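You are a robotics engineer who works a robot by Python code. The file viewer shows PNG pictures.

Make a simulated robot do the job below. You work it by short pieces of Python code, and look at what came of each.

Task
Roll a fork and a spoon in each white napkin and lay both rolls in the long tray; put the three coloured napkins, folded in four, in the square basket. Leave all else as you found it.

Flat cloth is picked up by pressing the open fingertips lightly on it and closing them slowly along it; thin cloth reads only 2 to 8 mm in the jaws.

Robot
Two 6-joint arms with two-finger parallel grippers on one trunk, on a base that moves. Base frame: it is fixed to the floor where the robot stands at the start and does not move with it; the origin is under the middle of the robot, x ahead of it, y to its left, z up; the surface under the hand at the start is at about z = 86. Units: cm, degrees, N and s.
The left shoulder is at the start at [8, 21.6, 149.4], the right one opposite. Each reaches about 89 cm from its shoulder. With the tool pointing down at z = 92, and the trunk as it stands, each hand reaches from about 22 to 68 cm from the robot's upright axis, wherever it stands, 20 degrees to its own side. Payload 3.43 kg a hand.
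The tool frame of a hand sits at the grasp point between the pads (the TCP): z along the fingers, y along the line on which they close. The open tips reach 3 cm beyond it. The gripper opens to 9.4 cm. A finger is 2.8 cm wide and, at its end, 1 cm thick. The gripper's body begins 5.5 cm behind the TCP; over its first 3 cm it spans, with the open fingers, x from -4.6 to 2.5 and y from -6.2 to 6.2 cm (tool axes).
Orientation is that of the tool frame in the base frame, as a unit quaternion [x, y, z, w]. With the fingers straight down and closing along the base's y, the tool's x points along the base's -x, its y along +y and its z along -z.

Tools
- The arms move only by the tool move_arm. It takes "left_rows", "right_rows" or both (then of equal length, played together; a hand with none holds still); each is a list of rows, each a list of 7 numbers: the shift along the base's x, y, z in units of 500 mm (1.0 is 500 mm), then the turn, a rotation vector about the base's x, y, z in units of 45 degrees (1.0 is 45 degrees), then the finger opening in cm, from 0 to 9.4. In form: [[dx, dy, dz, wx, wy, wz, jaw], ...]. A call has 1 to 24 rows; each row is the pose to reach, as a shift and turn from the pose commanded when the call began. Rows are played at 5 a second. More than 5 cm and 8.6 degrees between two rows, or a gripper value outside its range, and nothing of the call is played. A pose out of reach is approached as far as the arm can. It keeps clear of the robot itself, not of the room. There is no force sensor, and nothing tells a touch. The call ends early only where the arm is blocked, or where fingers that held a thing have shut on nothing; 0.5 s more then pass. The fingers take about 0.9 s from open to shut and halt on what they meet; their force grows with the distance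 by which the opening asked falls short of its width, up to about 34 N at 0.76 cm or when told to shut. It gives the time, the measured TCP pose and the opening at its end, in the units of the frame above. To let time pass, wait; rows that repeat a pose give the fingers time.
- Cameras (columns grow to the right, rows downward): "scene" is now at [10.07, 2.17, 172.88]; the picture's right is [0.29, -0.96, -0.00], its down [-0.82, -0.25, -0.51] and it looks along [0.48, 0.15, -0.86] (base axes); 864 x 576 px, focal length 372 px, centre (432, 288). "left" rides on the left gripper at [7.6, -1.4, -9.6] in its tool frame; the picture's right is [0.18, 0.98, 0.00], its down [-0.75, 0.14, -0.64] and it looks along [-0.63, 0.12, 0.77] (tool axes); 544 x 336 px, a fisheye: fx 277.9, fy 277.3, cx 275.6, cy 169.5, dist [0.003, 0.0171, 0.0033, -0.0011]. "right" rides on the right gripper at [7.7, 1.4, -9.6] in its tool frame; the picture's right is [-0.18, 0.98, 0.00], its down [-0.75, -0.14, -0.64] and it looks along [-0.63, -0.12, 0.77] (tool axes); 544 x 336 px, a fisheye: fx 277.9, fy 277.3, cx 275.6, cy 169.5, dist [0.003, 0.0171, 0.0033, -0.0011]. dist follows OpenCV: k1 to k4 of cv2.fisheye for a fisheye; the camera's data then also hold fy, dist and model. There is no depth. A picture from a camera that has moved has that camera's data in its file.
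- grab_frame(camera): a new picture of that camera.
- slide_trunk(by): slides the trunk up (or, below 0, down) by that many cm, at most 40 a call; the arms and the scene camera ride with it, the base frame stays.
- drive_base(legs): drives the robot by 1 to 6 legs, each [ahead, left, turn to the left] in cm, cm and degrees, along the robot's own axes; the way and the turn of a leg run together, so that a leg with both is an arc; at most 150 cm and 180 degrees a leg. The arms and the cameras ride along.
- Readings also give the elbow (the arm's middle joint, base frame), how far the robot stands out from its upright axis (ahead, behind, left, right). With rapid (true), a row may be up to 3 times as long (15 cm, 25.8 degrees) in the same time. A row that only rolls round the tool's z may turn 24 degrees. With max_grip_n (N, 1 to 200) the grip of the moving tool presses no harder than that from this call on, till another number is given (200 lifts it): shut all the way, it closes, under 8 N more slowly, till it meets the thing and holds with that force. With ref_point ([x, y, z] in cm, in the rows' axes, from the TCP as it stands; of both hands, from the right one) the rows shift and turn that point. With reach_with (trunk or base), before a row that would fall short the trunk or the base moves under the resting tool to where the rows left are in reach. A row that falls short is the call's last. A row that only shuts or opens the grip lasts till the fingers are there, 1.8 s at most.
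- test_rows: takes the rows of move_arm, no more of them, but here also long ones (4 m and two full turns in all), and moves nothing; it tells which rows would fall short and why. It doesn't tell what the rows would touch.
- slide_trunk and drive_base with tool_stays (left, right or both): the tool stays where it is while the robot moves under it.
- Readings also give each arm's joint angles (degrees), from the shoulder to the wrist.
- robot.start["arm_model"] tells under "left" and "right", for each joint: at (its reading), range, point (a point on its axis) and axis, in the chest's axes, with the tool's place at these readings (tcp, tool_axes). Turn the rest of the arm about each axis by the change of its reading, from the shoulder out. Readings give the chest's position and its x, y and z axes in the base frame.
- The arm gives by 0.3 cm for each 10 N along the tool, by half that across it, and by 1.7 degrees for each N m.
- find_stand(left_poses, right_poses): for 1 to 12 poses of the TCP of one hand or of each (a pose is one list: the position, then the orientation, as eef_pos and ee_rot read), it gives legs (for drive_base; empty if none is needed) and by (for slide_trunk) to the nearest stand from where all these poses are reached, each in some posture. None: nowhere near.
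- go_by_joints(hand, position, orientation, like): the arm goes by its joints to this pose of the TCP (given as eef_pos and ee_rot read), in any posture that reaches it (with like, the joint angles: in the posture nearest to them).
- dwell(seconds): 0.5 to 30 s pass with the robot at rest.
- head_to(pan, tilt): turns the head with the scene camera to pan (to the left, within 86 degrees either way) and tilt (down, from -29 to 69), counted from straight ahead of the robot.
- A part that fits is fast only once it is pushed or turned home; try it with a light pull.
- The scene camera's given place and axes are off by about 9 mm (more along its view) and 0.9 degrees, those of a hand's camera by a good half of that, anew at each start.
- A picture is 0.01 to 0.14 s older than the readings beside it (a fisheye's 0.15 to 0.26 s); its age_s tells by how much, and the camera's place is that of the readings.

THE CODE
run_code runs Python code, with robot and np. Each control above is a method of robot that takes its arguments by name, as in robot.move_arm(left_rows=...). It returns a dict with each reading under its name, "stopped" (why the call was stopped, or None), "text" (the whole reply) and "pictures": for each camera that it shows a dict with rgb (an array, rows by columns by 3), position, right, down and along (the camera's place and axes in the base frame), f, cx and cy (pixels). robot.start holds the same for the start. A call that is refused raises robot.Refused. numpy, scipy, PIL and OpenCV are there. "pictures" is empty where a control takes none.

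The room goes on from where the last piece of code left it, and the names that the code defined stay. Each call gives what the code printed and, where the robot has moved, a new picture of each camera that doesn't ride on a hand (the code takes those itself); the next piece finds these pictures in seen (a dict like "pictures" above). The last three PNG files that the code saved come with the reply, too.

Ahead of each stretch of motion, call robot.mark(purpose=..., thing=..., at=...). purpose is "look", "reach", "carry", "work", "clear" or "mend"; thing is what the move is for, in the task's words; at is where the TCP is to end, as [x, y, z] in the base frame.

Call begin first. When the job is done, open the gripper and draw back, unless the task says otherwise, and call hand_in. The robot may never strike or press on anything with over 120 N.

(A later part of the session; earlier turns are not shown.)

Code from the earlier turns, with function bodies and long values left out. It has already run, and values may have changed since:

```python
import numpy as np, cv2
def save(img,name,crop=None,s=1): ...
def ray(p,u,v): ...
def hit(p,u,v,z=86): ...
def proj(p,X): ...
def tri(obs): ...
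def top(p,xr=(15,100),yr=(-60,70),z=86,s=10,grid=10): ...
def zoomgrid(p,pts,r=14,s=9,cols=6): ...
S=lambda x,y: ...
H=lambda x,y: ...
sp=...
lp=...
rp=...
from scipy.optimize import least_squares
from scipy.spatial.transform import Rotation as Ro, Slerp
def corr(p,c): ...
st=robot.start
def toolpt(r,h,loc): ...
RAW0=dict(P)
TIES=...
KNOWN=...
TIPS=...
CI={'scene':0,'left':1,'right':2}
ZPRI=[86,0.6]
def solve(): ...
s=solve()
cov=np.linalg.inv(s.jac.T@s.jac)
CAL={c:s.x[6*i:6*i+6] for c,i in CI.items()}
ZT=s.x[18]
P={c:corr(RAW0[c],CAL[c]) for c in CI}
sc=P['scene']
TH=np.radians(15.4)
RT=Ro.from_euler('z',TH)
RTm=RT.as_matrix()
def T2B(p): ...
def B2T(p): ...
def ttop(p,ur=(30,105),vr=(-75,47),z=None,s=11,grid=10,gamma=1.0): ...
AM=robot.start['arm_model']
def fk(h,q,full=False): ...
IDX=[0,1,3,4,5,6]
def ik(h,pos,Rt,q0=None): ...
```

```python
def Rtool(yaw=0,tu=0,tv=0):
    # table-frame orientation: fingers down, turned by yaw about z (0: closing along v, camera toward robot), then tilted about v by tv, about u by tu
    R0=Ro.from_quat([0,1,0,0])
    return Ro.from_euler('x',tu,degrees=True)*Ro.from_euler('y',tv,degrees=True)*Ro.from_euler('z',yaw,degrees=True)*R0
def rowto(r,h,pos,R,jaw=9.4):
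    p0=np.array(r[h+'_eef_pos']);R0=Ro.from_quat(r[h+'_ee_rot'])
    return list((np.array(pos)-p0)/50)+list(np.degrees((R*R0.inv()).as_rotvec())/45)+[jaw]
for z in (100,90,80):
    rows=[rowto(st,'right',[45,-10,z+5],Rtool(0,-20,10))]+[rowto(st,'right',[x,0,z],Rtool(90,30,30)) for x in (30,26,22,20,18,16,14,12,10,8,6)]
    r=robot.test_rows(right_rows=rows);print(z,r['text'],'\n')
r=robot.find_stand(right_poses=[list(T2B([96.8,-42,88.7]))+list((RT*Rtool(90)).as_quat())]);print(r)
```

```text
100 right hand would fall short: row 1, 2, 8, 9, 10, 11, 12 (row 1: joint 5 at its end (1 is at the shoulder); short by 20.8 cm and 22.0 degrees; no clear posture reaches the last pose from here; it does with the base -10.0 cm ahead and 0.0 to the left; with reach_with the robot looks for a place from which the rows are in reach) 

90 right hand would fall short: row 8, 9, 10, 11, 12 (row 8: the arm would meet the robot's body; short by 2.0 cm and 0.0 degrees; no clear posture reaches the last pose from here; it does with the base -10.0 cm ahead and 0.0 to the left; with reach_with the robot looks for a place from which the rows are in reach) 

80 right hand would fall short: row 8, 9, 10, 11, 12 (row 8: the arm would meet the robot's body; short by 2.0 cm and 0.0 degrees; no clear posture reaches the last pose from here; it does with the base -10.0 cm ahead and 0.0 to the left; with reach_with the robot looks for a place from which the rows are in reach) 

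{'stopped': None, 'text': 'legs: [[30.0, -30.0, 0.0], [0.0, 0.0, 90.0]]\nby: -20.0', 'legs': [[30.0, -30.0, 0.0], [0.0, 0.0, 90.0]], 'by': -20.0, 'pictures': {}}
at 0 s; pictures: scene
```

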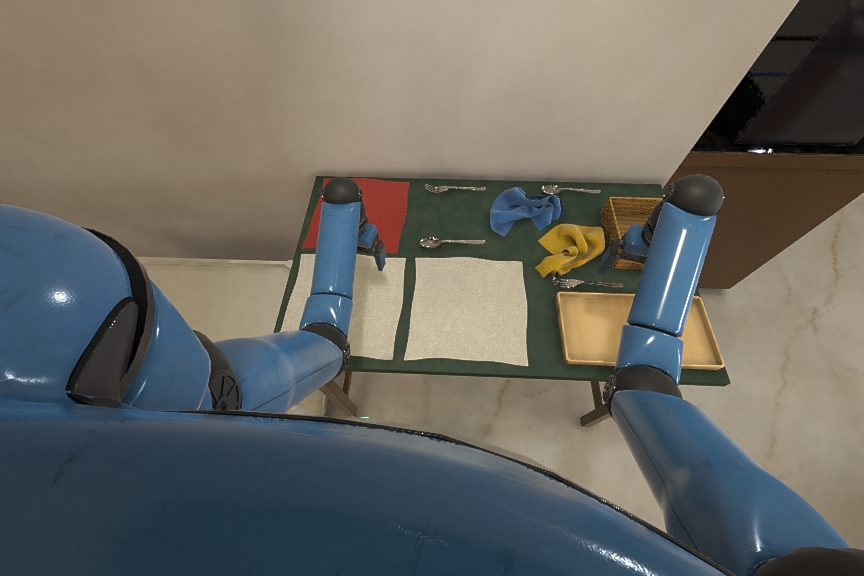

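```python
import re
def probe(y,z,R,xs):
    rows=[rowto(st,'right',[48,-15,max(z,104)],Rtool(20,0,-10)),rowto(st,'right',[40,y,z],R,0)]+[rowto(st,'right',[x,y,z],R,0) for x in xs]
    t=robot.test_rows(right_rows=rows)['text']
    m=re.search(r'\(row (\d+): ([^;]*);([^;]*)',t)
    if not m: return 'all ok'
    k=int(m.group(1));return (xs[k-3] if k>=3 else 'pre',m.group(2),m.group(3))
xs=list(range(24,3,-1))
for z in (80,86,92,98,104,110,116,122):
    for y,R in ((0,Rtool(0,70,35)),(0,Rtool(90,50,40))):
        print(z,y,probe(y,z,R,xs))
```

```text
80 0 ('pre', 'the arm is stretched', ' short by 6.4 cm and 17.0 degrees')
80 0 ('pre', 'the arm is stretched', ' short by 5.0 cm and 17.0 degrees')
86 0 ('pre', 'the arm is stretched', ' short by 2.8 cm and 9.0 degrees')
86 0 ('pre', 'the arm is stretched', ' short by 1.5 cm and 6.0 degrees')
92 0 (12, "the arm would meet the robot's body", ' short by 0.4 cm and 0.0 degrees')
92 0 (15, "the arm would meet the robot's body", ' short by 0.9 cm and 0.0 degrees')
98 0 (12, "the arm would meet the robot's body", ' short by 0.4 cm and 0.0 degrees')
98 0 (24, 'joint 5 at its end (1 is at the shoulder)', ' short by 16.0 cm and 0.0 degrees')
104 0 ('pre', 'joint 5 at its end (1 is at the shoulder)', ' short by 11.8 cm and 56.0 degrees')
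104 0 ('pre', 'joint 5 at its end (1 is at the shoulder)', ' short by 5.1 cm and 32.0 degrees')
110 0 ('pre', 'joint 5 at its end (1 is at the shoulder)', ' short by 14.2 cm and 21.0 degrees')
110 0 ('pre', 'joint 5 at its end (1 is at the shoulder)', ' short by 14.2 cm and 21.0 degrees')
116 0 ('pre', 'joint 5 at its end (1 is at the shoulder)', ' short by 16.1 cm and 22.0 degrees')
116 0 ('pre', 'joint 5 at its end (1 is at the shoulder)', ' short by 16.1 cm and 22.0 degrees')
122 0 ('pre', 'joint 5 at its end (1 is at the shoulder)', ' short by 19.3 cm and 22.0 degrees')
122 0 ('pre', 'joint 5 at its end (1 is at the shoulder)', ' short by 19.3 cm and 22.0 degrees')
at 0 s; pictures: scene
```

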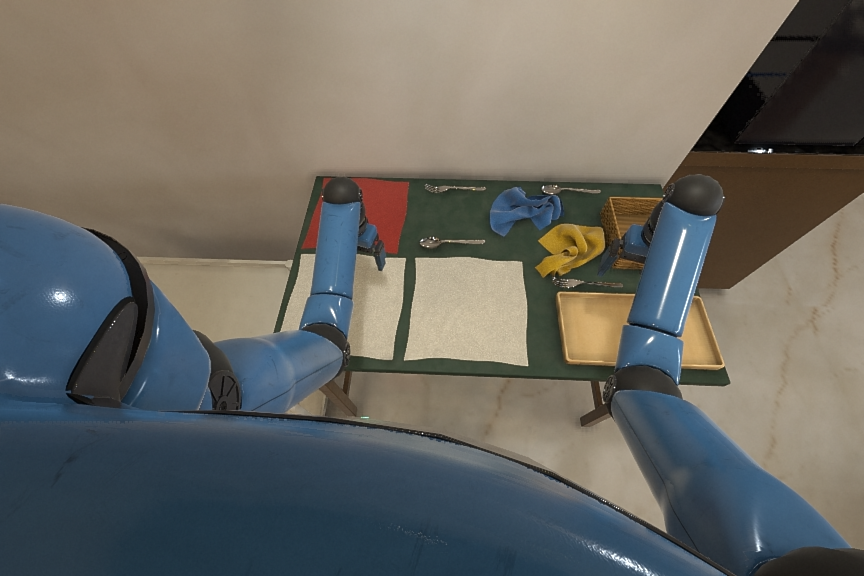

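```python
def probe2(y,z,R,xs):
    rows=[rowto(st,'right',[55,-20,z],Rtool(0,20,-50),0),rowto(st,'right',[45,-5,z],Ro.from_euler('z',45,degrees=True)*Rtool(0,0,-80),0),rowto(st,'right',[32,y+8,z],R,0)]+[rowto(st,'right',[x,y,z],R,0) for x in xs]
    t=robot.test_rows(right_rows=rows)['text']
    m=re.search(r'\(row (\d+): ([^;]*);([^;]*)',t)
    if not m: return 'all ok'
    k=int(m.group(1));return (xs[k-4] if k>=4 else 'pre%d'%k,m.group(2),m.group(3))
xs=list(range(24,3,-1))
for z in (100,106,112,118,124,130,136,142):
    for y,R in ((0,Ro.from_euler('z',130,degrees=True)*Rtool(0,0,-80)),):
        print(z,y,probe2(y,z,R,xs))
```

```text
100 0 (15, "the arm would meet the robot's body", ' short by 1.0 cm and 0.0 degrees')
106 0 (24, 'joint 5 at its end (1 is at the shoulder)', ' short by 2.0 cm and 0.0 degrees')
112 0 (24, 'joint 5 at its end (1 is at the shoulder)', ' short by 3.9 cm and 0.0 degrees')
118 0 (24, 'joint 5 at its end (1 is at the shoulder)', ' short by 4.8 cm and 0.0 degrees')
124 0 (24, 'joint 5 at its end (1 is at the shoulder)', ' short by 4.3 cm and 0.0 degrees')
130 0 (24, 'joint 5 at its end (1 is at the shoulder)', ' short by 1.7 cm and 0.0 degrees')
136 0 ('pre1', 'joint 5 at its end (1 is at the shoulder)', ' short by 26.2 cm and 51.0 degrees')
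142 0 ('pre1', 'joint 5 at its end (1 is at the shoulder)', ' short by 32.6 cm and 53.0 degrees')
at 0 s; pictures: scene
```

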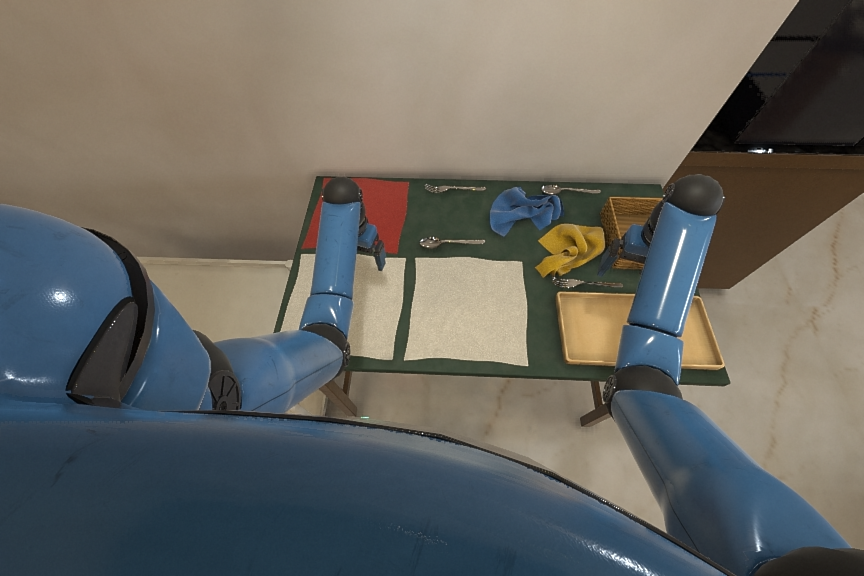

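```python
CH=np.array(st['chest position'])
def probe3(y,z,yaw,pit,xs):
    R=Ro.from_euler('z',yaw,degrees=True)*Rtool(0,0,pit)
    q0=np.array(st['right_joint angles']);
    q,e=ik('right',np.array([xs[0],y,z])-CH,R.as_matrix(),[-10,-10,0,100,60,-60,-60])
    q2,e2=ik('right',np.array([xs[-1],y,z])-CH,R.as_matrix(),q)
    rows=[]
    for a in (.25,.5,.75,1):
        p,Rm=fk('right',q0+(q-q0)*a);rows.append(rowto(st,'right',p+CH,Ro.from_matrix(Rm),0))
    rows+=[rowto(st,'right',[x,y,z],R,0) for x in xs]
    t=robot.test_rows(right_rows=rows)['text']
    m=re.search(r'\(row (\d+): ([^;]*);([^;]*)',t)
    if not m: return 'all ok',round(e,1),round(e2,1)
    k=int(m.group(1));return (xs[k-5] if k>=5 else 'pre%d'%k,m.group(2),m.group(3),round(e,1),round(e2,1))
xs=list(range(25,5,-1))
for z in (100,106,112,118,124,130,136,142):
    for yaw in (100,): print(z,yaw,probe3(4,z,yaw,-90,xs))
```

```text
100 100 (15, "the arm would meet the robot's body", ' short by 0.6 cm and 0.0 degrees', np.float64(0.0), np.float64(0.0))
106 100 (15, "the arm would meet the robot's body", ' short by 0.6 cm and 0.0 degrees', np.float64(0.0), np.float64(0.0))
112 100 (15, "the arm would meet the robot's body", ' short by 0.6 cm and 0.0 degrees', np.float64(0.0), np.float64(0.0))
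118 100 (15, "the arm would meet the robot's body", ' short by 0.6 cm and 0.0 degrees', np.float64(0.0), np.float64(0.0))
124 100 (15, "the arm would meet the robot's body", ' short by 0.6 cm and 0.0 degrees', np.float64(0.0), np.float64(0.5))
130 100 (21, 'joint 3 at its end (1 is at the shoulder)', ' short by 1.1 cm and 0.0 degrees', np.float64(0.0), np.float64(4.6))
136 100 (25, 'joint 3 at its end (1 is at the shoulder)', ' short by 1.0 cm and 3.0 degrees', np.float64(1.1), np.float64(8.6))
142 100 (25, 'joint 3 at its end (1 is at the shoulder)', ' short by 2.2 cm and 6.0 degrees', np.float64(3.0), np.float64(12.5))
at 0 s; pictures: scene
```

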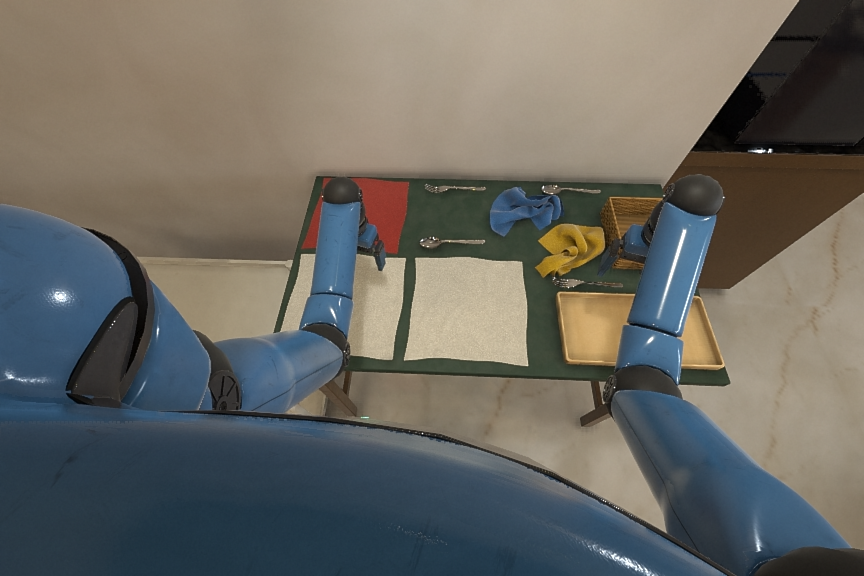

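```python
from scipy.interpolate import PchipInterpolator
HANDS=('left','right')
LAST=dict(st); CMD={}
def sync(r,hands=HANDS):
    for h in hands: CMD[h]=[B2T(r[h+'_eef_pos']),RT.inv()*Ro.from_quat(r[h+'_ee_rot']),CMD[h][2] if h in CMD else 9.4]
sync(st)
def upd(r):
    for k,v in r.items():
        if k!='pictures': LAST[k]=v
def rep(r=None):
    r=r or LAST
    for h in HANDS:
        p=B2T(r[h+'_eef_pos']);R=RT.inv()*Ro.from_quat(r[h+'_ee_rot'])
        print(h,'pos',p.round(2),'err',(p-CMD[h][0]).round(2),'rot err',np.degrees((R*CMD[h][1].inv()).as_rotvec()).round(1),'jaw',r[h+'_opening'],'q',r[h+'_joint angles'],'elbow z',r[h+'_elbow'][2])
    b=r['robot x, y, heading'];print('t',r['time'],'base',B2T([b[0],b[1],0])[:2].round(1),round(b[2]-15.4,1),'chest',B2T(r['chest position']).round(1),'stopped',r['stopped'])
def pic(c):
    r=robot.grab_frame(camera=c);raw=r['pictures'][c];q=corr(raw,CAL[c]);q['raw']=raw;q['state']=dict(LAST);return q
def mark(purpose,thing,at): robot.mark(purpose=purpose,thing=thing,at=[float(x) for x in T2B(at)])
def chest():
    return np.array(LAST['chest position']),np.array(LAST['chest axes']).T
def baseT():
    c,A=chest();p=B2T(c);return p[0],p[1],np.degrees(np.arctan2(A[1,0],A[0,0])-TH)
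def drive_to(u,v,hd=0,**kw):
    u0,v0,h0=baseT();dt=np.radians(hd-h0);a=-(np.radians(h0)+dt/2)
    d=np.array([[np.cos(a),-np.sin(a)],[np.sin(a),np.cos(a)]])@np.array([u-u0,v-v0])/np.sinc(dt/2/np.pi)
    r=robot.drive_base(legs=[[float(d[0]),float(d[1]),float(np.degrees(dt))]],**kw);upd(r);sync(r);return r
def trunk(by,**kw):
    r=robot.slide_trunk(by=by,**kw);upd(r);sync(r);return r
mark('reach','fork and spoon',[75,13,98.5])
r=drive_to(22,-21.5,0);print(r['text']);rep()
r=robot.head_to(pan=0,tilt=62);upd(r)
sc=pic('scene');save(ttop(sc),'s.png')
```

```text
time: 3.2
left_eef_pos: [68.94, 33.13, 98.49]
left_ee_rot: [-0.134, 0.991, 0.0, 0.0]
left_opening: 9.39
left_joint angles: [16.7, 19.2, 0.0, 82.2, 0.0, -101.4, -16.7]
left_elbow: [42.0, 16.2, 116.4]
right_eef_pos: [91.05, -22.26, 109.83]
right_ee_rot: [-0.135, 0.991, -0.001, 0.001]
right_opening: 9.39
right_joint angles: [2.9, 30.6, 0.0, 84.7, 0.0, -115.2, -2.9]
right_elbow: [61.5, -28.9, 120.1]
trunk travel left (down, up): [-82.5, 1.5]
robot x, y, heading: [27.12, -15.1, 15.4]
stands out: [64.0, 35.0, 41.0, 36.0]
chest position: [26.87, -14.84, 149.38]
chest axes: [[0.9641, 0.2656, 0.0007], [-0.2656, 0.9641, -0.0006], [-0.0009, 0.0004, 1.0]]
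head pan, tilt: [17.1, 59.6]
left pos [75.26 13.63 98.49] err [0. 0. 0.] rot err [0. 0. 0.] jaw 9.39 q [16.7, 19.2, 0.0, 82.2, 0.0, -101.4, -16.7] elbow z 116.4
right pos [ 81.87 -45.64 109.83] err [0. 0. 0.] rot err [0. 0. 0.] jaw 9.39 q [2.9, 30.6, 0.0, 84.7, 0.0, -115.2, -2.9] elbow z 120.1
t 3.2 base [ 22.1 -21.8] 0.0 chest [ 22.  -21.4 149.4] stopped None
at 4 s; pictures: scene, s.png
```

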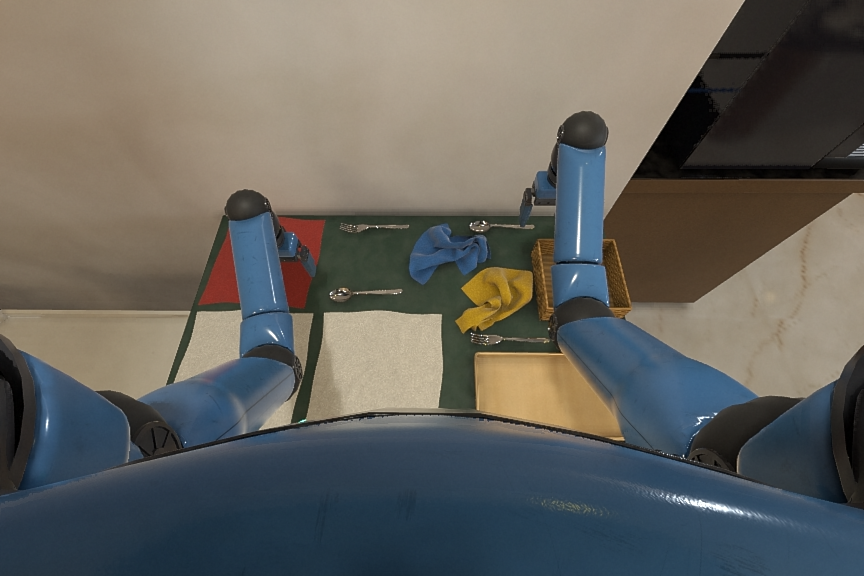

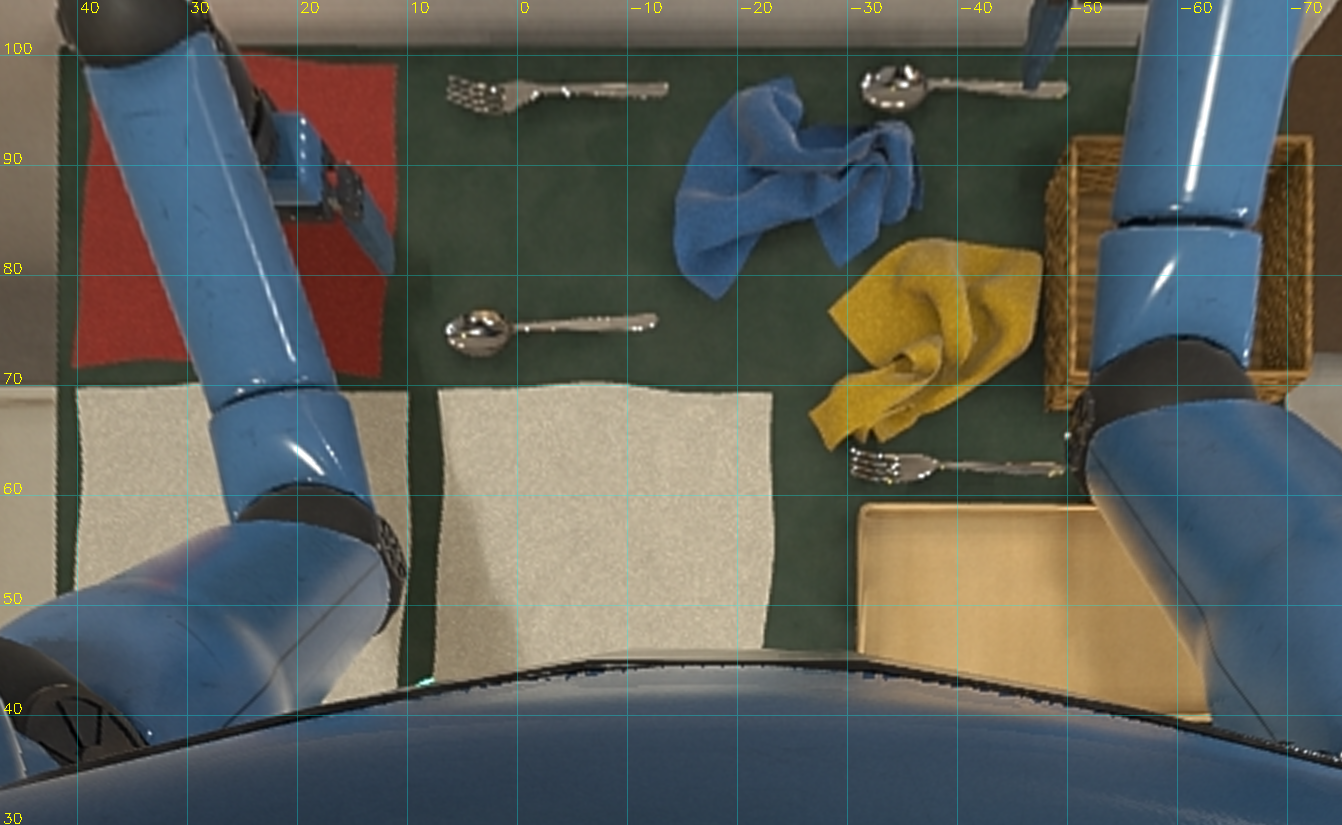

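```python
def W(p,R=None,j=None,v=None): return (None if p is None else np.array(p,float),R,j,v)
def build(paths,v=4.0,w=7.5,smooth=True,jv=2.0):
    hs=list(paths);K={h:[tuple(CMD[h])] for h in hs};n=len(paths[hs[0]]);cost=[0.];sp=[]
    for i in range(n):
        c=0;vs=[paths[h][i][3] for h in hs if paths[h][i][3]];vi=min(vs) if vs else v;wi=w*min(1,max(vi/v,0.3))
        for h in hs:
            p,R,j,_=paths[h][i];a=K[h][-1]
            b=(a[0] if p is None else p,a[1] if R is None else R,a[2] if j is None else j);K[h].append(b)
            c=max(c,np.linalg.norm(b[0]-a[0])/vi,np.degrees((b[1]*a[1].inv()).magnitude())/wi,abs(b[2]-a[2])/jv)
        cost.append(cost[-1]+max(c,0.05));sp.append((vi,wi))
    cost=np.array(cost)
    def ev(h,s):
        Pp=np.array([k[0] for k in K[h]])
        pos=PchipInterpolator(cost,Pp)(s) if smooth and n>1 else np.stack([np.interp(s,cost,Pp[:,i]) for i in range(3)],1)
        return pos,Slerp(cost,Ro.concatenate([k[1] for k in K[h]]))(s),np.interp(s,cost,[k[2] for k in K[h]])
    if smooth and n>1:
        s=np.linspace(0,cost[-1],600);dc=np.zeros(599);seg=np.clip(np.searchsorted(cost,(s[1:]+s[:-1])/2)-1,0,n-1);spa=np.array(sp)[seg]
        for h in hs:
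            p,R,j=ev(h,s)
            dc=np.maximum.reduce([dc,np.linalg.norm(np.diff(p,axis=0),axis=1)/spa[:,0],np.degrees((R[1:]*R[:-1].inv()).magnitude())/spa[:,1],abs(np.diff(j))/jv])
        cc=np.r_[0,np.cumsum(dc+1e-6)];N=max(1,int(np.ceil(cc[-1]-.02)));ss=np.interp(np.linspace(0,cc[-1],N+1)[1:],cc,s)
    else:
        ss=np.concatenate([np.linspace(cost[i],cost[i+1],max(1,int(np.ceil(cost[i+1]-cost[i]-.02)))+1)[1:] for i in range(n)])
    ss=np.clip(ss,0,cost[-1])
    return {h:ev(h,ss) for h in hs}
def check(tr,dz=0,verbose=True):
    c,A=chest();c=c+[0,0,dz];ok=True
    for h,(p,R,j) in tr.items():
        q=np.array(LAST[h+'_joint angles']);Q=[];E=[];EZ=[]
        for i in range(len(p)):
            q,e=ik(h,A.T@(T2B(p[i])-c),A.T@(RT*R[i]).as_matrix(),q);Q.append(q.copy());E.append(e);EZ.append(fk(h,q,True)[2][3][2]+c[2])
        Q=np.array(Q)
        if verbose or max(E)>0.15: print(h,'rows',len(p),'ik err',round(max(E),2),'at',int(np.argmax(E)),'qmin',Q.min(0).round(),'qmax',Q.max(0).round(),'elbow z',round(min(EZ),1))
        ok&=max(E)<0.15 and min(EZ)>ZT+8
    return ok
def rows_of(h,p,R,j):
    p0,R0,_=CMD[h]
    return [[float(x) for x in list(T2B(p[i]-p0)/50)+list(T2B(np.degrees((R[i]*R0.inv()).as_rotvec()))/45)+[np.clip(j[i],0,9.4)]] for i in range(len(p))]
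def play(tr,**kw):
    N=len(next(iter(tr.values()))[0]);nc=int(np.ceil(N/24));b=np.linspace(0,N,nc+1).round().astype(int)
    for a,e in zip(b[:-1],b[1:]):
        r=robot.move_arm(**{h+'_rows':rows_of(h,p[a:e],R[a:e],j[a:e]) for h,(p,R,j) in tr.items()},**kw);upd(r)
        for h,(p,R,j) in tr.items(): CMD[h]=[p[e-1].copy(),R[e-1],float(j[e-1])]
        extra=[l for l in r['text'].split('\n') if not re.match(r'(time|left_|right_|trunk travel|robot x|stands out|chest |head pan)',l)]
        if extra: print('NOTE',extra)
        if r['stopped'] or any(np.linalg.norm(B2T(r[h+'_eef_pos'])-CMD[h][0])>1.5 for h in tr):
            rep();sync(r,list(tr));raise RuntimeError('stopped: %s'%r['stopped'])
    return r
def go(L=None,R=None,v=4.0,w=7.5,smooth=True,jv=2.0,dry=False,force=False,**kw):
    paths={h:p for h,p in(('left',L),('right',R)) if p}
    tr=build(paths,v,w,smooth,jv);ok=check(tr,verbose=dry)
    if dry:
        N=len(next(iter(tr.values()))[0]);ix=np.unique(np.linspace(0,N-1,min(N,24)).round().astype(int))
        print(robot.test_rows(**{h+'_rows':rows_of(h,p[ix],Rr[ix],j[ix]) for h,(p,Rr,j) in tr.items()})['text']);return tr
    if not ok and not force: raise RuntimeError('check failed')
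    return play(tr,**kw)
RL=lambda tv=0,yaw=0,tu=0:Rtool(-90+yaw,tu,tv)
RR=lambda tv=0,yaw=0,tu=0:Rtool(90+yaw,tu,tv)
L=[W([95.5,-4,ZT+3+5+20],RL(-10),3.6)];R=[W([95.7,-40.3,ZT+3+5+20],RR(-10),3.6)]
tr=go(L,R,dry=True)
```

```text
left rows 13 ik err 0.0 at 12 qmin [  -4.   21.    0.   54.   -2. -103.  -86.] qmax [ 15.  51.   0.  82.  -0. -95. -22.] elbow z 116.8
right rows 13 ik err 0.0 at 0 qmin [  -3.   32.    0.   54.   -2. -114.  -87.] qmax [  2.  51.   0.  83.  -0. -95.  -9.] elbow z 120.6
every row is in reach
at 4 s; pictures: scene
```

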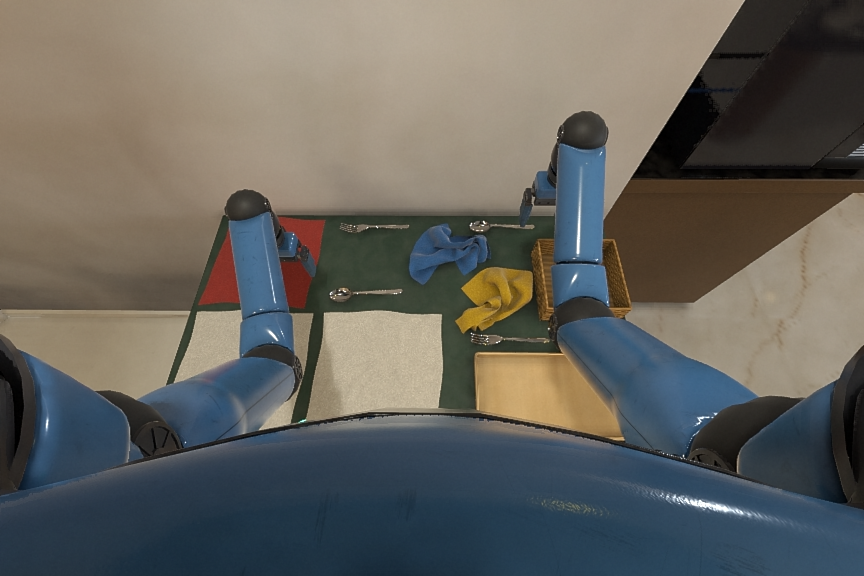

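```python
print('wall',B2T(hit(sc,100,311,8)).round(1))
mark('reach','fork and spoon',[95.5,-4,ZT+8])
go(L,R);rep()
pl0,pr0=pic('left'),pic('right')
trunk(-20);rep()
pl,pr,sc=pic('left'),pic('right'),pic('scene')
save(np.vstack([np.hstack([pl0['rgb'],pr0['rgb']]),np.hstack([pl['rgb'],pr['rgb']])]),'h.png',s=1.4)
save(np.vstack([np.hstack([ttop(p,(88,103),(-18,10),s=25,grid=2) for p in (pl0,pl)]),np.hstack([ttop(p,(88,103),(-54,-26),s=25,grid=2) for p in (pr0,pr)])]),'t.png')
```

```text
wall [103.1 141.8   8. ]
NOTE ["left joints allow a turn about the tool's z of: [80.0, -250.0]", "right joints allow a turn about the tool's z of: [260.0, -80.0]"]
left pos [ 95.57  -4.03 113.52] err [ 0.07 -0.03 -0.05] rot err [-0.   0.  -0.1] jaw 3.6 q [-3.7, 50.5, 0.0, 54.3, -0.7, -94.8, -86.4] elbow z 129.2
right pos [ 95.86 -40.44 113.49] err [ 0.16 -0.14 -0.08] rot err [ 0.  -0.1 -0.1] jaw 3.6 q [-2.5, 51.0, 0.0, 53.4, -0.4, -94.3, -87.6] elbow z 129.4
t 8.1 base [ 22.2 -21.8] 0.0 chest [ 22.2 -21.6 149.4] stopped None
left pos [95.6  -4.01 93.67] err [0. 0. 0.] rot err [0. 0. 0.] jaw 3.6 q [-3.7, 50.7, 0.0, 54.1, -0.7, -94.8, -86.4] elbow z 109.3
right pos [ 95.78 -40.41  93.58] err [0. 0. 0.] rot err [0. 0. 0.] jaw 3.6 q [-2.5, 50.9, 0.0, 53.6, -0.4, -94.4, -87.5] elbow z 109.4
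t 11.2 base [ 22.2 -21.8] 0.0 chest [ 22.1 -21.6 129.4] stopped None
at 11 s; pictures: scene, h.png, t.png
```

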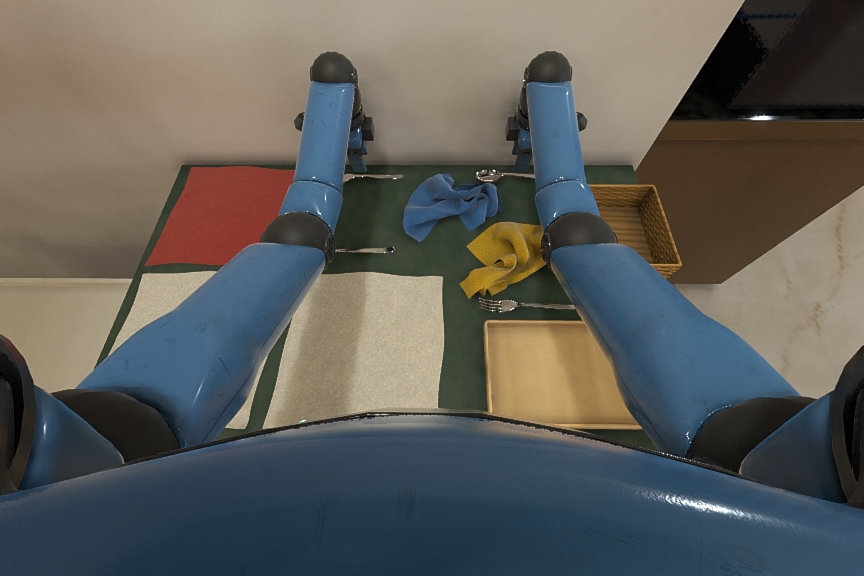

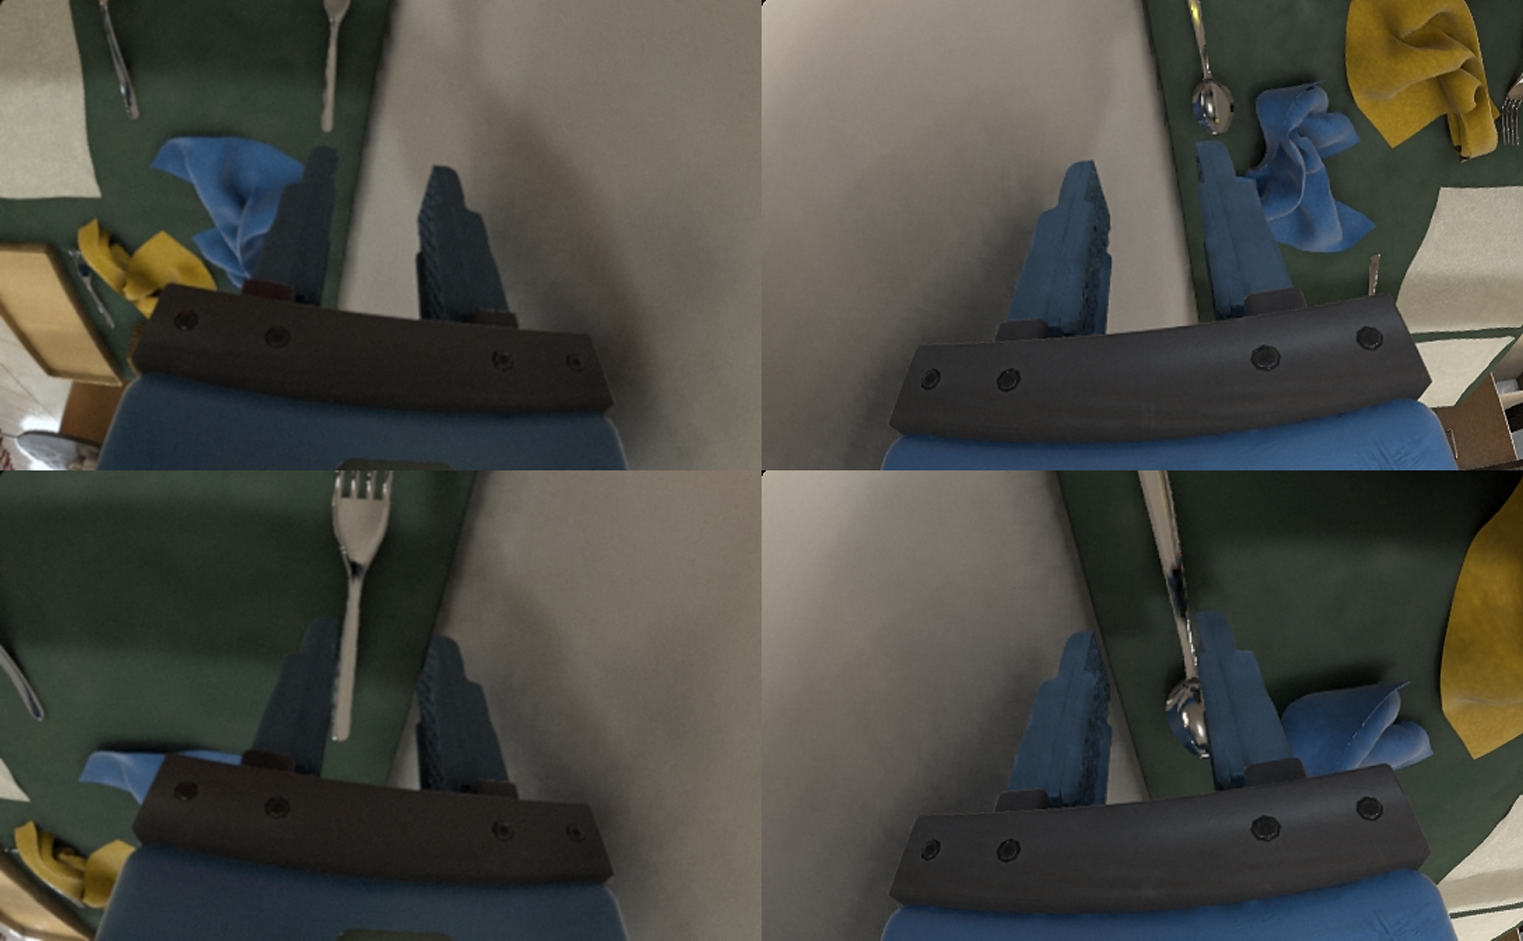

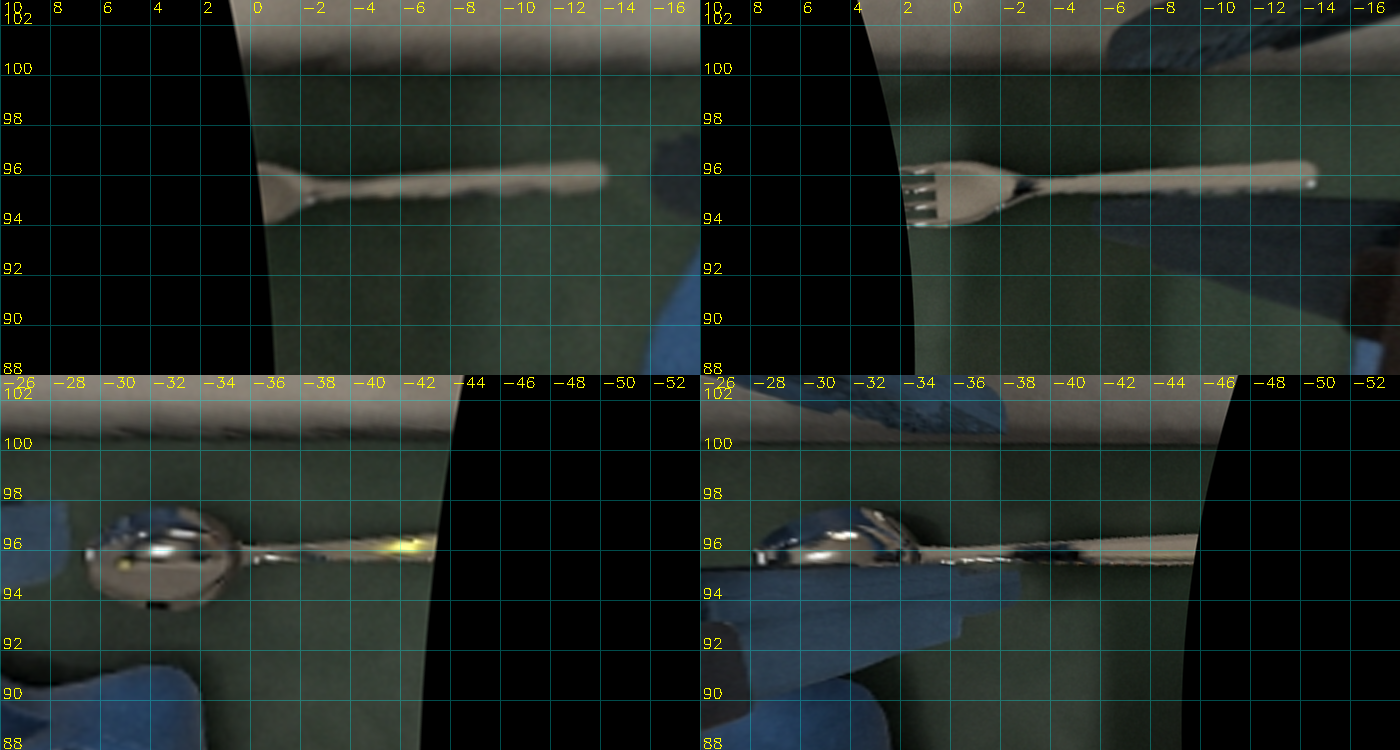

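```python
s0=corr(RAW0['scene'],CAL['scene']); s1=corr(seen['scene'],CAL['scene'])
def vline(p,pts):
    d=np.mean([B2T(ray(p,*x))[:2]/np.linalg.norm(ray(p,*x)[:2]) for x in pts],0);print([np.degrees(np.arctan2(*B2T(ray(p,*x))[1::-1])).round(2) for x in pts]);return B2T(p['position'])[:2],d
a,da=vline(s0,[(797,1),(664,181)]);b,db=vline(sc,[(746,1),(636,163)])
t=np.linalg.solve(np.array([da,-db]).T,b-a);print('wall corner',a+t[0]*da)
G=lambda x,y,i,j:((x+.5)/1.4-.5-544*i,(y+.5)/1.4-.5-336*j)
pts={'pl0':(pl0,[G(101,197,0,0),G(151,166,0,0),G(327,131,0,0),G(135,118,0,0),G(95,219,0,0),G(160,231,0,0)]),
'pr0':(pr0,[G(1441,187,1,0),G(1375,229,1,0),G(1392,148,1,0),G(1376,255,1,0),G(1360,143,1,0),G(1324,82,1,0)]),
'pl':(pl,[G(340,740,0,1),G(42,720,0,1),G(80,779,0,1),G(29,799,0,1),G(336,618,0,1),G(435,637,0,1)]),
'pr':(pr,[G(1474,758,1,1),G(1432,753,1,1),G(1408,683,1,1),G(1093,632,1,1),G(1197,614,1,1),G(1500,795,1,1)]),
'sc':(sc,[(443,276),(418,241),(403,176.5),(395,249.5),(459,286),(465,242),(469,231),(470,299),(146,265),(191,166),(181,165),(633,165)])}
save(np.vstack([zoomgrid(p,x,r=12,s=10) for k,(p,x) in pts.items() if k!='sc']),'h.png');save(zoomgrid(*pts['sc'],r=12,s=10),'s.png')
```

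```text
[np.float64(-37.8), np.float64(-37.56)]
[np.float64(-35.91), np.float64(-35.32)]
wall corner [104.21364816 -73.6005063 ]
at 11 s; pictures: h.png, s.png
```

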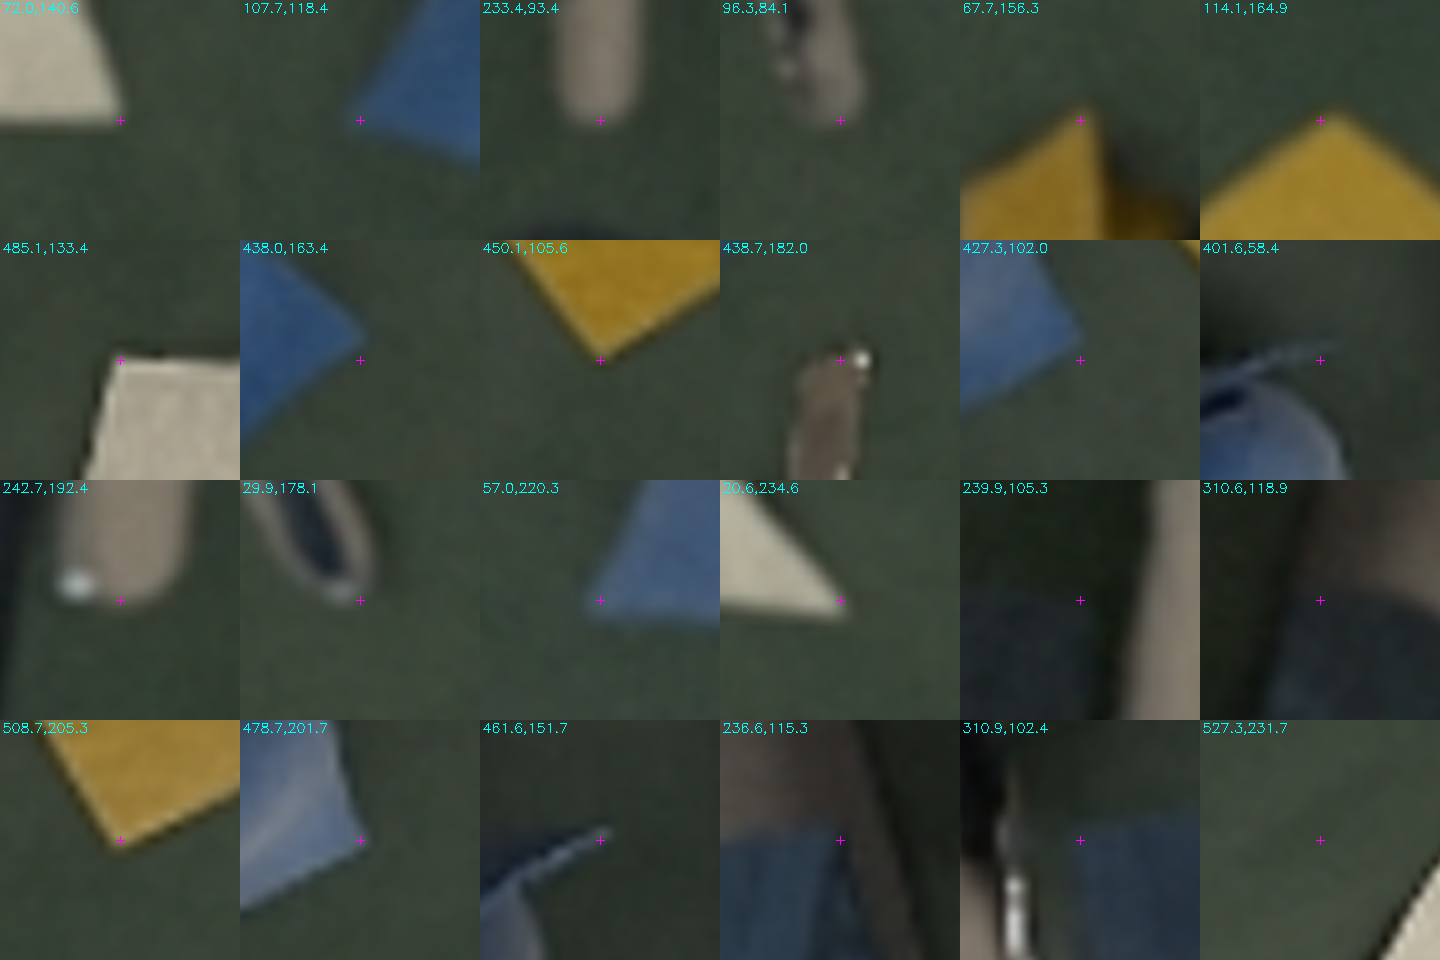

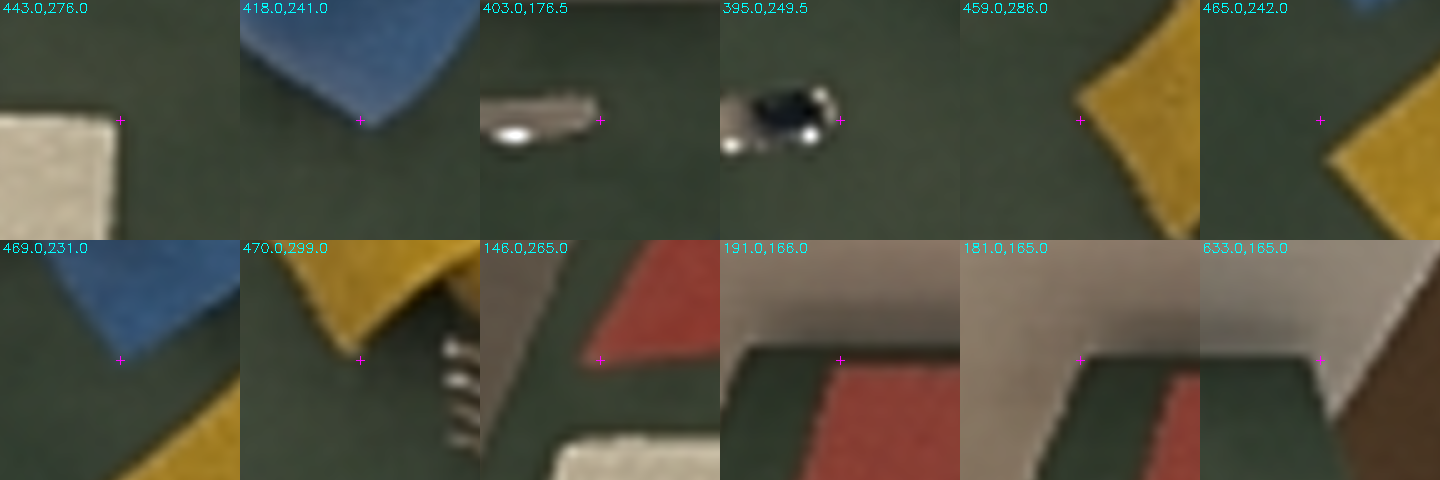

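```python
a0,b0,a1,b1,s2=pl0['raw'],pr0['raw'],pl['raw'],pr['raw'],sc['raw']
TIES[4][1].extend([('left',a0,72.3,140.9),('right',b0,484.7,133.0),('left',a1,21.6,236.2),('scene',s2,442.7,275.9)])
TIES[8][1].extend([('left',a0,106.4,118.3),('right',b0,438.8,161.3),('left',a1,55.3,221.5),('scene',s2,419.0,241.8)])
TIES[5][1].extend([('left',a0,95.8,84.3),('right',b0,438.3,181.3),('left',a1,28.6,178.3),('scene',s2,394.4,248.6)])
TIES[10][1].extend([('left',a0,115.5,164.0),('right',b0,450.2,105.8),('right',b1,508.5,206.5),('scene',s2,465.5,246.0)])
TIES[2][1].append(('scene',s2,144.0,265.6));TIES[9][1].append(('scene',s2,468.8,298.5))
TIES+=[(0.3,[('left',a0,233.2,93.7),('left',a1,241.9,193.2),('scene',s2,402.7,175.6),('scene',RAW0['scene'],485.6,188.3)]),
(None,[('left',a0,68.5,154.9),('scene',s2,458.4,283.8),('scene',RAW0['scene'],534.4,267.0)]),
(None,[('right',b0,427.9,100.4),('right',b1,479.2,202.5),('scene',s2,469.7,231.5)])]
s=solve();print(np.round(s.x[:18].reshape(3,6),2),s.x[18:20]);print(np.round(s.fun,1));print(np.round(B2T(s.x[20:].reshape(-1,3)),1))
cov=np.linalg.inv(s.jac.T@s.jac);print(np.round(np.sqrt(np.diag(cov))[:23],2))
CAL={c:s.x[6*i:6*i+6] for c,i in CI.items()};ZT=s.x[18]
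def recal(p,c): q=corr(p['raw'],CAL[c]);q['raw']=p['raw'];return q
pl0,pl,pr0,pr,sc=recal(pl0,'left'),recal(pl,'left'),recal(pr0,'right'),recal(pr,'right'),recal(sc,'scene')
save(np.vstack([np.hstack([ttop(p,(88,103),(-18,10),s=25,grid=2,z=ZT+1) for p in (sc,pl)]),np.hstack([ttop(p,(88,103),(-54,-26),s=25,grid=2,z=ZT+1) for p in (sc,pr)])]),'t.png')
```

```text
[[ 0.25  0.3  -1.3  -0.8  -0.79 -0.33]
 [ 0.28 -0.07 -0.67 -0.34 -0.24 -0.1 ]
 [-0.13  0.05  0.25 -0.14  0.43  0.06]] [85.90338305  1.16783112]
[ 0.6  0.8 -1.9 -1.5 -1.4 -0.6  1.1 -0.3 -1.7 -1.  -0.7 -0.3 -0.5  0.2
  0.6 -0.4  1.3  0.2 -0.2  0.7 -0.2  0.6 -0.2  0.6 -0.1 -0.1 -0.2 -0.1
 -0.1 -0.  -0.5  0.9 -0.2 -0.4  0.3 -1.2  0.3  0.1  0.1  0.5  0.1  0.3
 -0.   0.3 -0.2 -0.4  0.   0.  -0.1  0.3 -0.3 -0.   0.   0.2  0.2 -0.3
  0.3  0.1 -0.3 -0.7 -0.3  0.5 -1.1  0.6 -0.1  0.2  0.6 -0.5 -0.3 -0.9
 -0.1  0.3 -0.   0.4  0.3  0.6  0.1 -0.2 -0.2 -0.2 -0.6 -0.  -1.6  0.3
  0.1  0.5  0.3  0.   0.5 -0.1 -0.  -0.   0.6 -0.1 -0.2  0.3  0.3  0.2
  0.3 -0.1  0.1  0.3 -0.9  0.   0.4  0.1  0.3  0.3 -0.6 -0.  -0.   0.
  1.4 -0.5 -0.1  0.5 -0.6  0.3  0.5  0.3 -0.2  0.2  0.4  0.   0.1 -0.3
  0.   0.3 -0.1  0.2 -0.4 -0.5 -0.5  0.7 -3.2  1.6 -2.6  0.2  0.5 -0.1
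 -0.3 -0.  -0.  -1.8 -0. ]
[[ 69.1  40.3  86. ]
 [ 68.8   9.9  86. ]
 [ 70.8  40.5  86. ]
 [ 70.   12.5  86.1]
 [ 68.6 -23.   86.1]
 [ 75.2 -12.6  86.2]
 [ 61.8 -49.5  86.2]
 [ 36.1 -69.2  85.9]
 [ 76.5 -18.   87. ]
 [ 63.5 -28.2  86.1]
 [ 76.1 -27.9  86.1]
 [ 95.9 -13.5  86.4]
 [ 66.8 -26.2  86. ]
 [ 79.9 -28.9  86.1]]
[0.18 0.19 0.23 0.11 0.11 0.1  0.08 0.12 0.13 0.2  0.16 0.12 0.12 0.13
 0.15 0.19 0.17 0.15 0.15 0.11 0.16 0.21 0.19]
at 11 s; pictures: t.png
```

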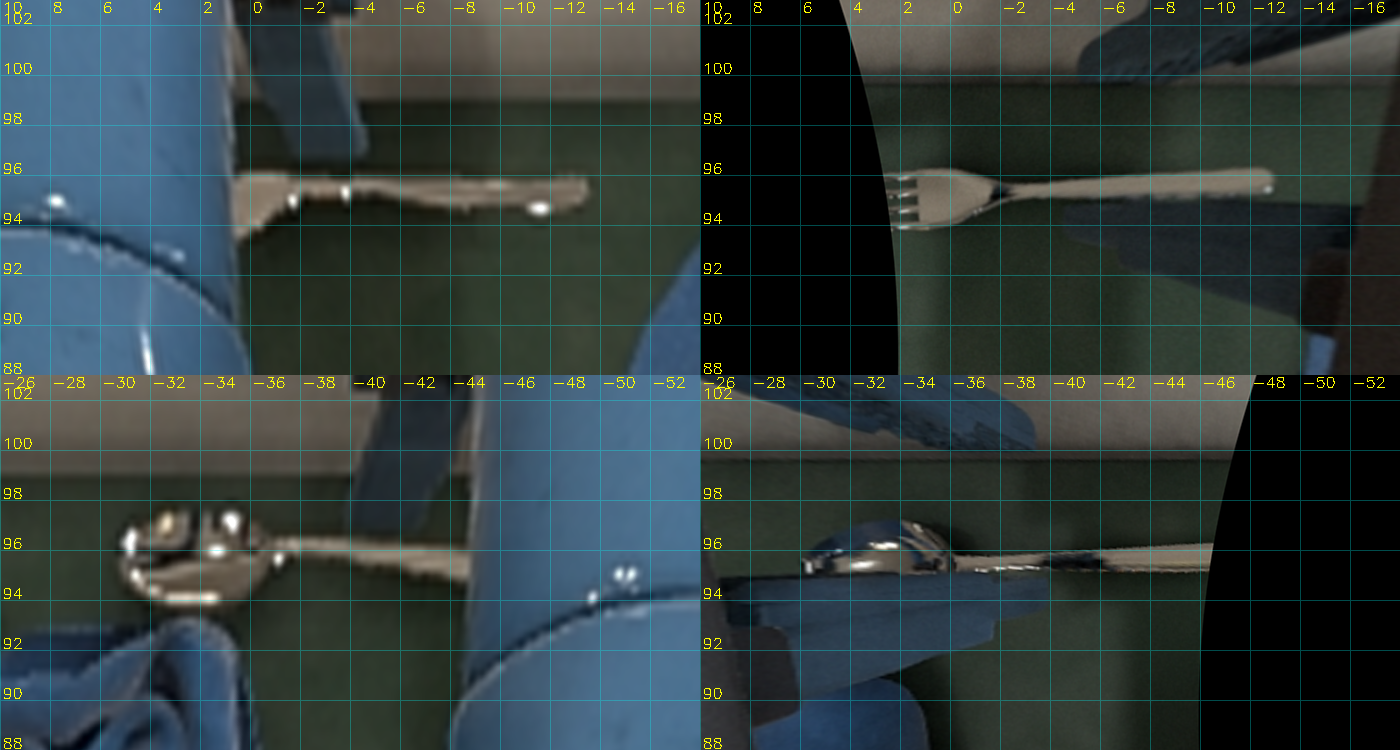

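```python
def TP(tip,R,j=None,v=None):
    # waypoint given by the point between the finger ends
    return W(np.array(tip,float)-R.apply([0,0,3]),R,j,v)
def tipof(h): return CMD[h][0]+CMD[h][1].apply([0,0,3])
mark('reach','fork and spoon',[95,-4,ZT+3.4])
go([TP([95.5,-4.0,ZT+1.5],RL(-7,2),2.4,2),TP([95.4,-4.0,ZT+0.35],RL(-7,2),2.2,0.7)],[TP([95.7,-40.3,ZT+1.5],RR(-7,1),2.4,2),TP([95.6,-40.3,ZT+0.45],RR(-7,1),2.2,0.7)]);rep()
go([W(None,None,0)],[W(None,None,0)],jv=10,max_grip_n=15);rep()
def hands(name='h.png',s=1.4,gamma=0.8):
    global pl,pr
    pl,pr=pic('left'),pic('right');a=np.hstack([pl['rgb'],pr['rgb']]);save((255*(a/255.)**gamma),name,s=s)
hands()
```

```text
NOTE ["left joints allow a turn about the tool's z of: [80.0, -250.0]", "right joints allow a turn about the tool's z of: [260.0, -80.0]"]
left pos [94.98 -4.01 89.23] err [-0.06 -0.01 -0.  ] rot err [ 0.   0.1 -0.1] jaw 2.31 q [-3.7, 51.3, 0.0, 45.2, -0.5, -89.7, -84.4] elbow z 109.6
right pos [ 95.25 -40.29  89.3 ] err [ 0.02  0.01 -0.03] rot err [ 0.2  0.2 -0. ] jaw 2.1 q [-2.5, 52.0, 0.0, 44.2, -0.2, -89.3, -88.4] elbow z 110.0
t 12.7 base [ 22.2 -21.8] 0.0 chest [ 22.1 -21.6 129.4] stopped None
NOTE ["left joints allow a turn about the tool's z of: [80.0, -250.0]", "right joints allow a turn about the tool's z of: [260.0, -80.0]"]
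left pos [94.98 -4.03 89.15] err [-0.05 -0.03 -0.08] rot err [ 0.2 -0.  -0.1] jaw 0.66 q [-3.8, 51.0, 0.0, 45.8, -0.6, -89.7, -84.4] elbow z 109.4
right pos [ 95.29 -40.31  89.27] err [ 0.05 -0.01 -0.06] rot err [ 0.2  0.2 -0. ] jaw 0.66 q [-2.5, 52.0, 0.0, 44.0, -0.2, -89.2, -88.5] elbow z 110.0
t 14.3 base [ 22.2 -21.8] 0.0 chest [ 22.1 -21.6 129.4] stopped None
at 14 s; pictures: scene, h.png
```

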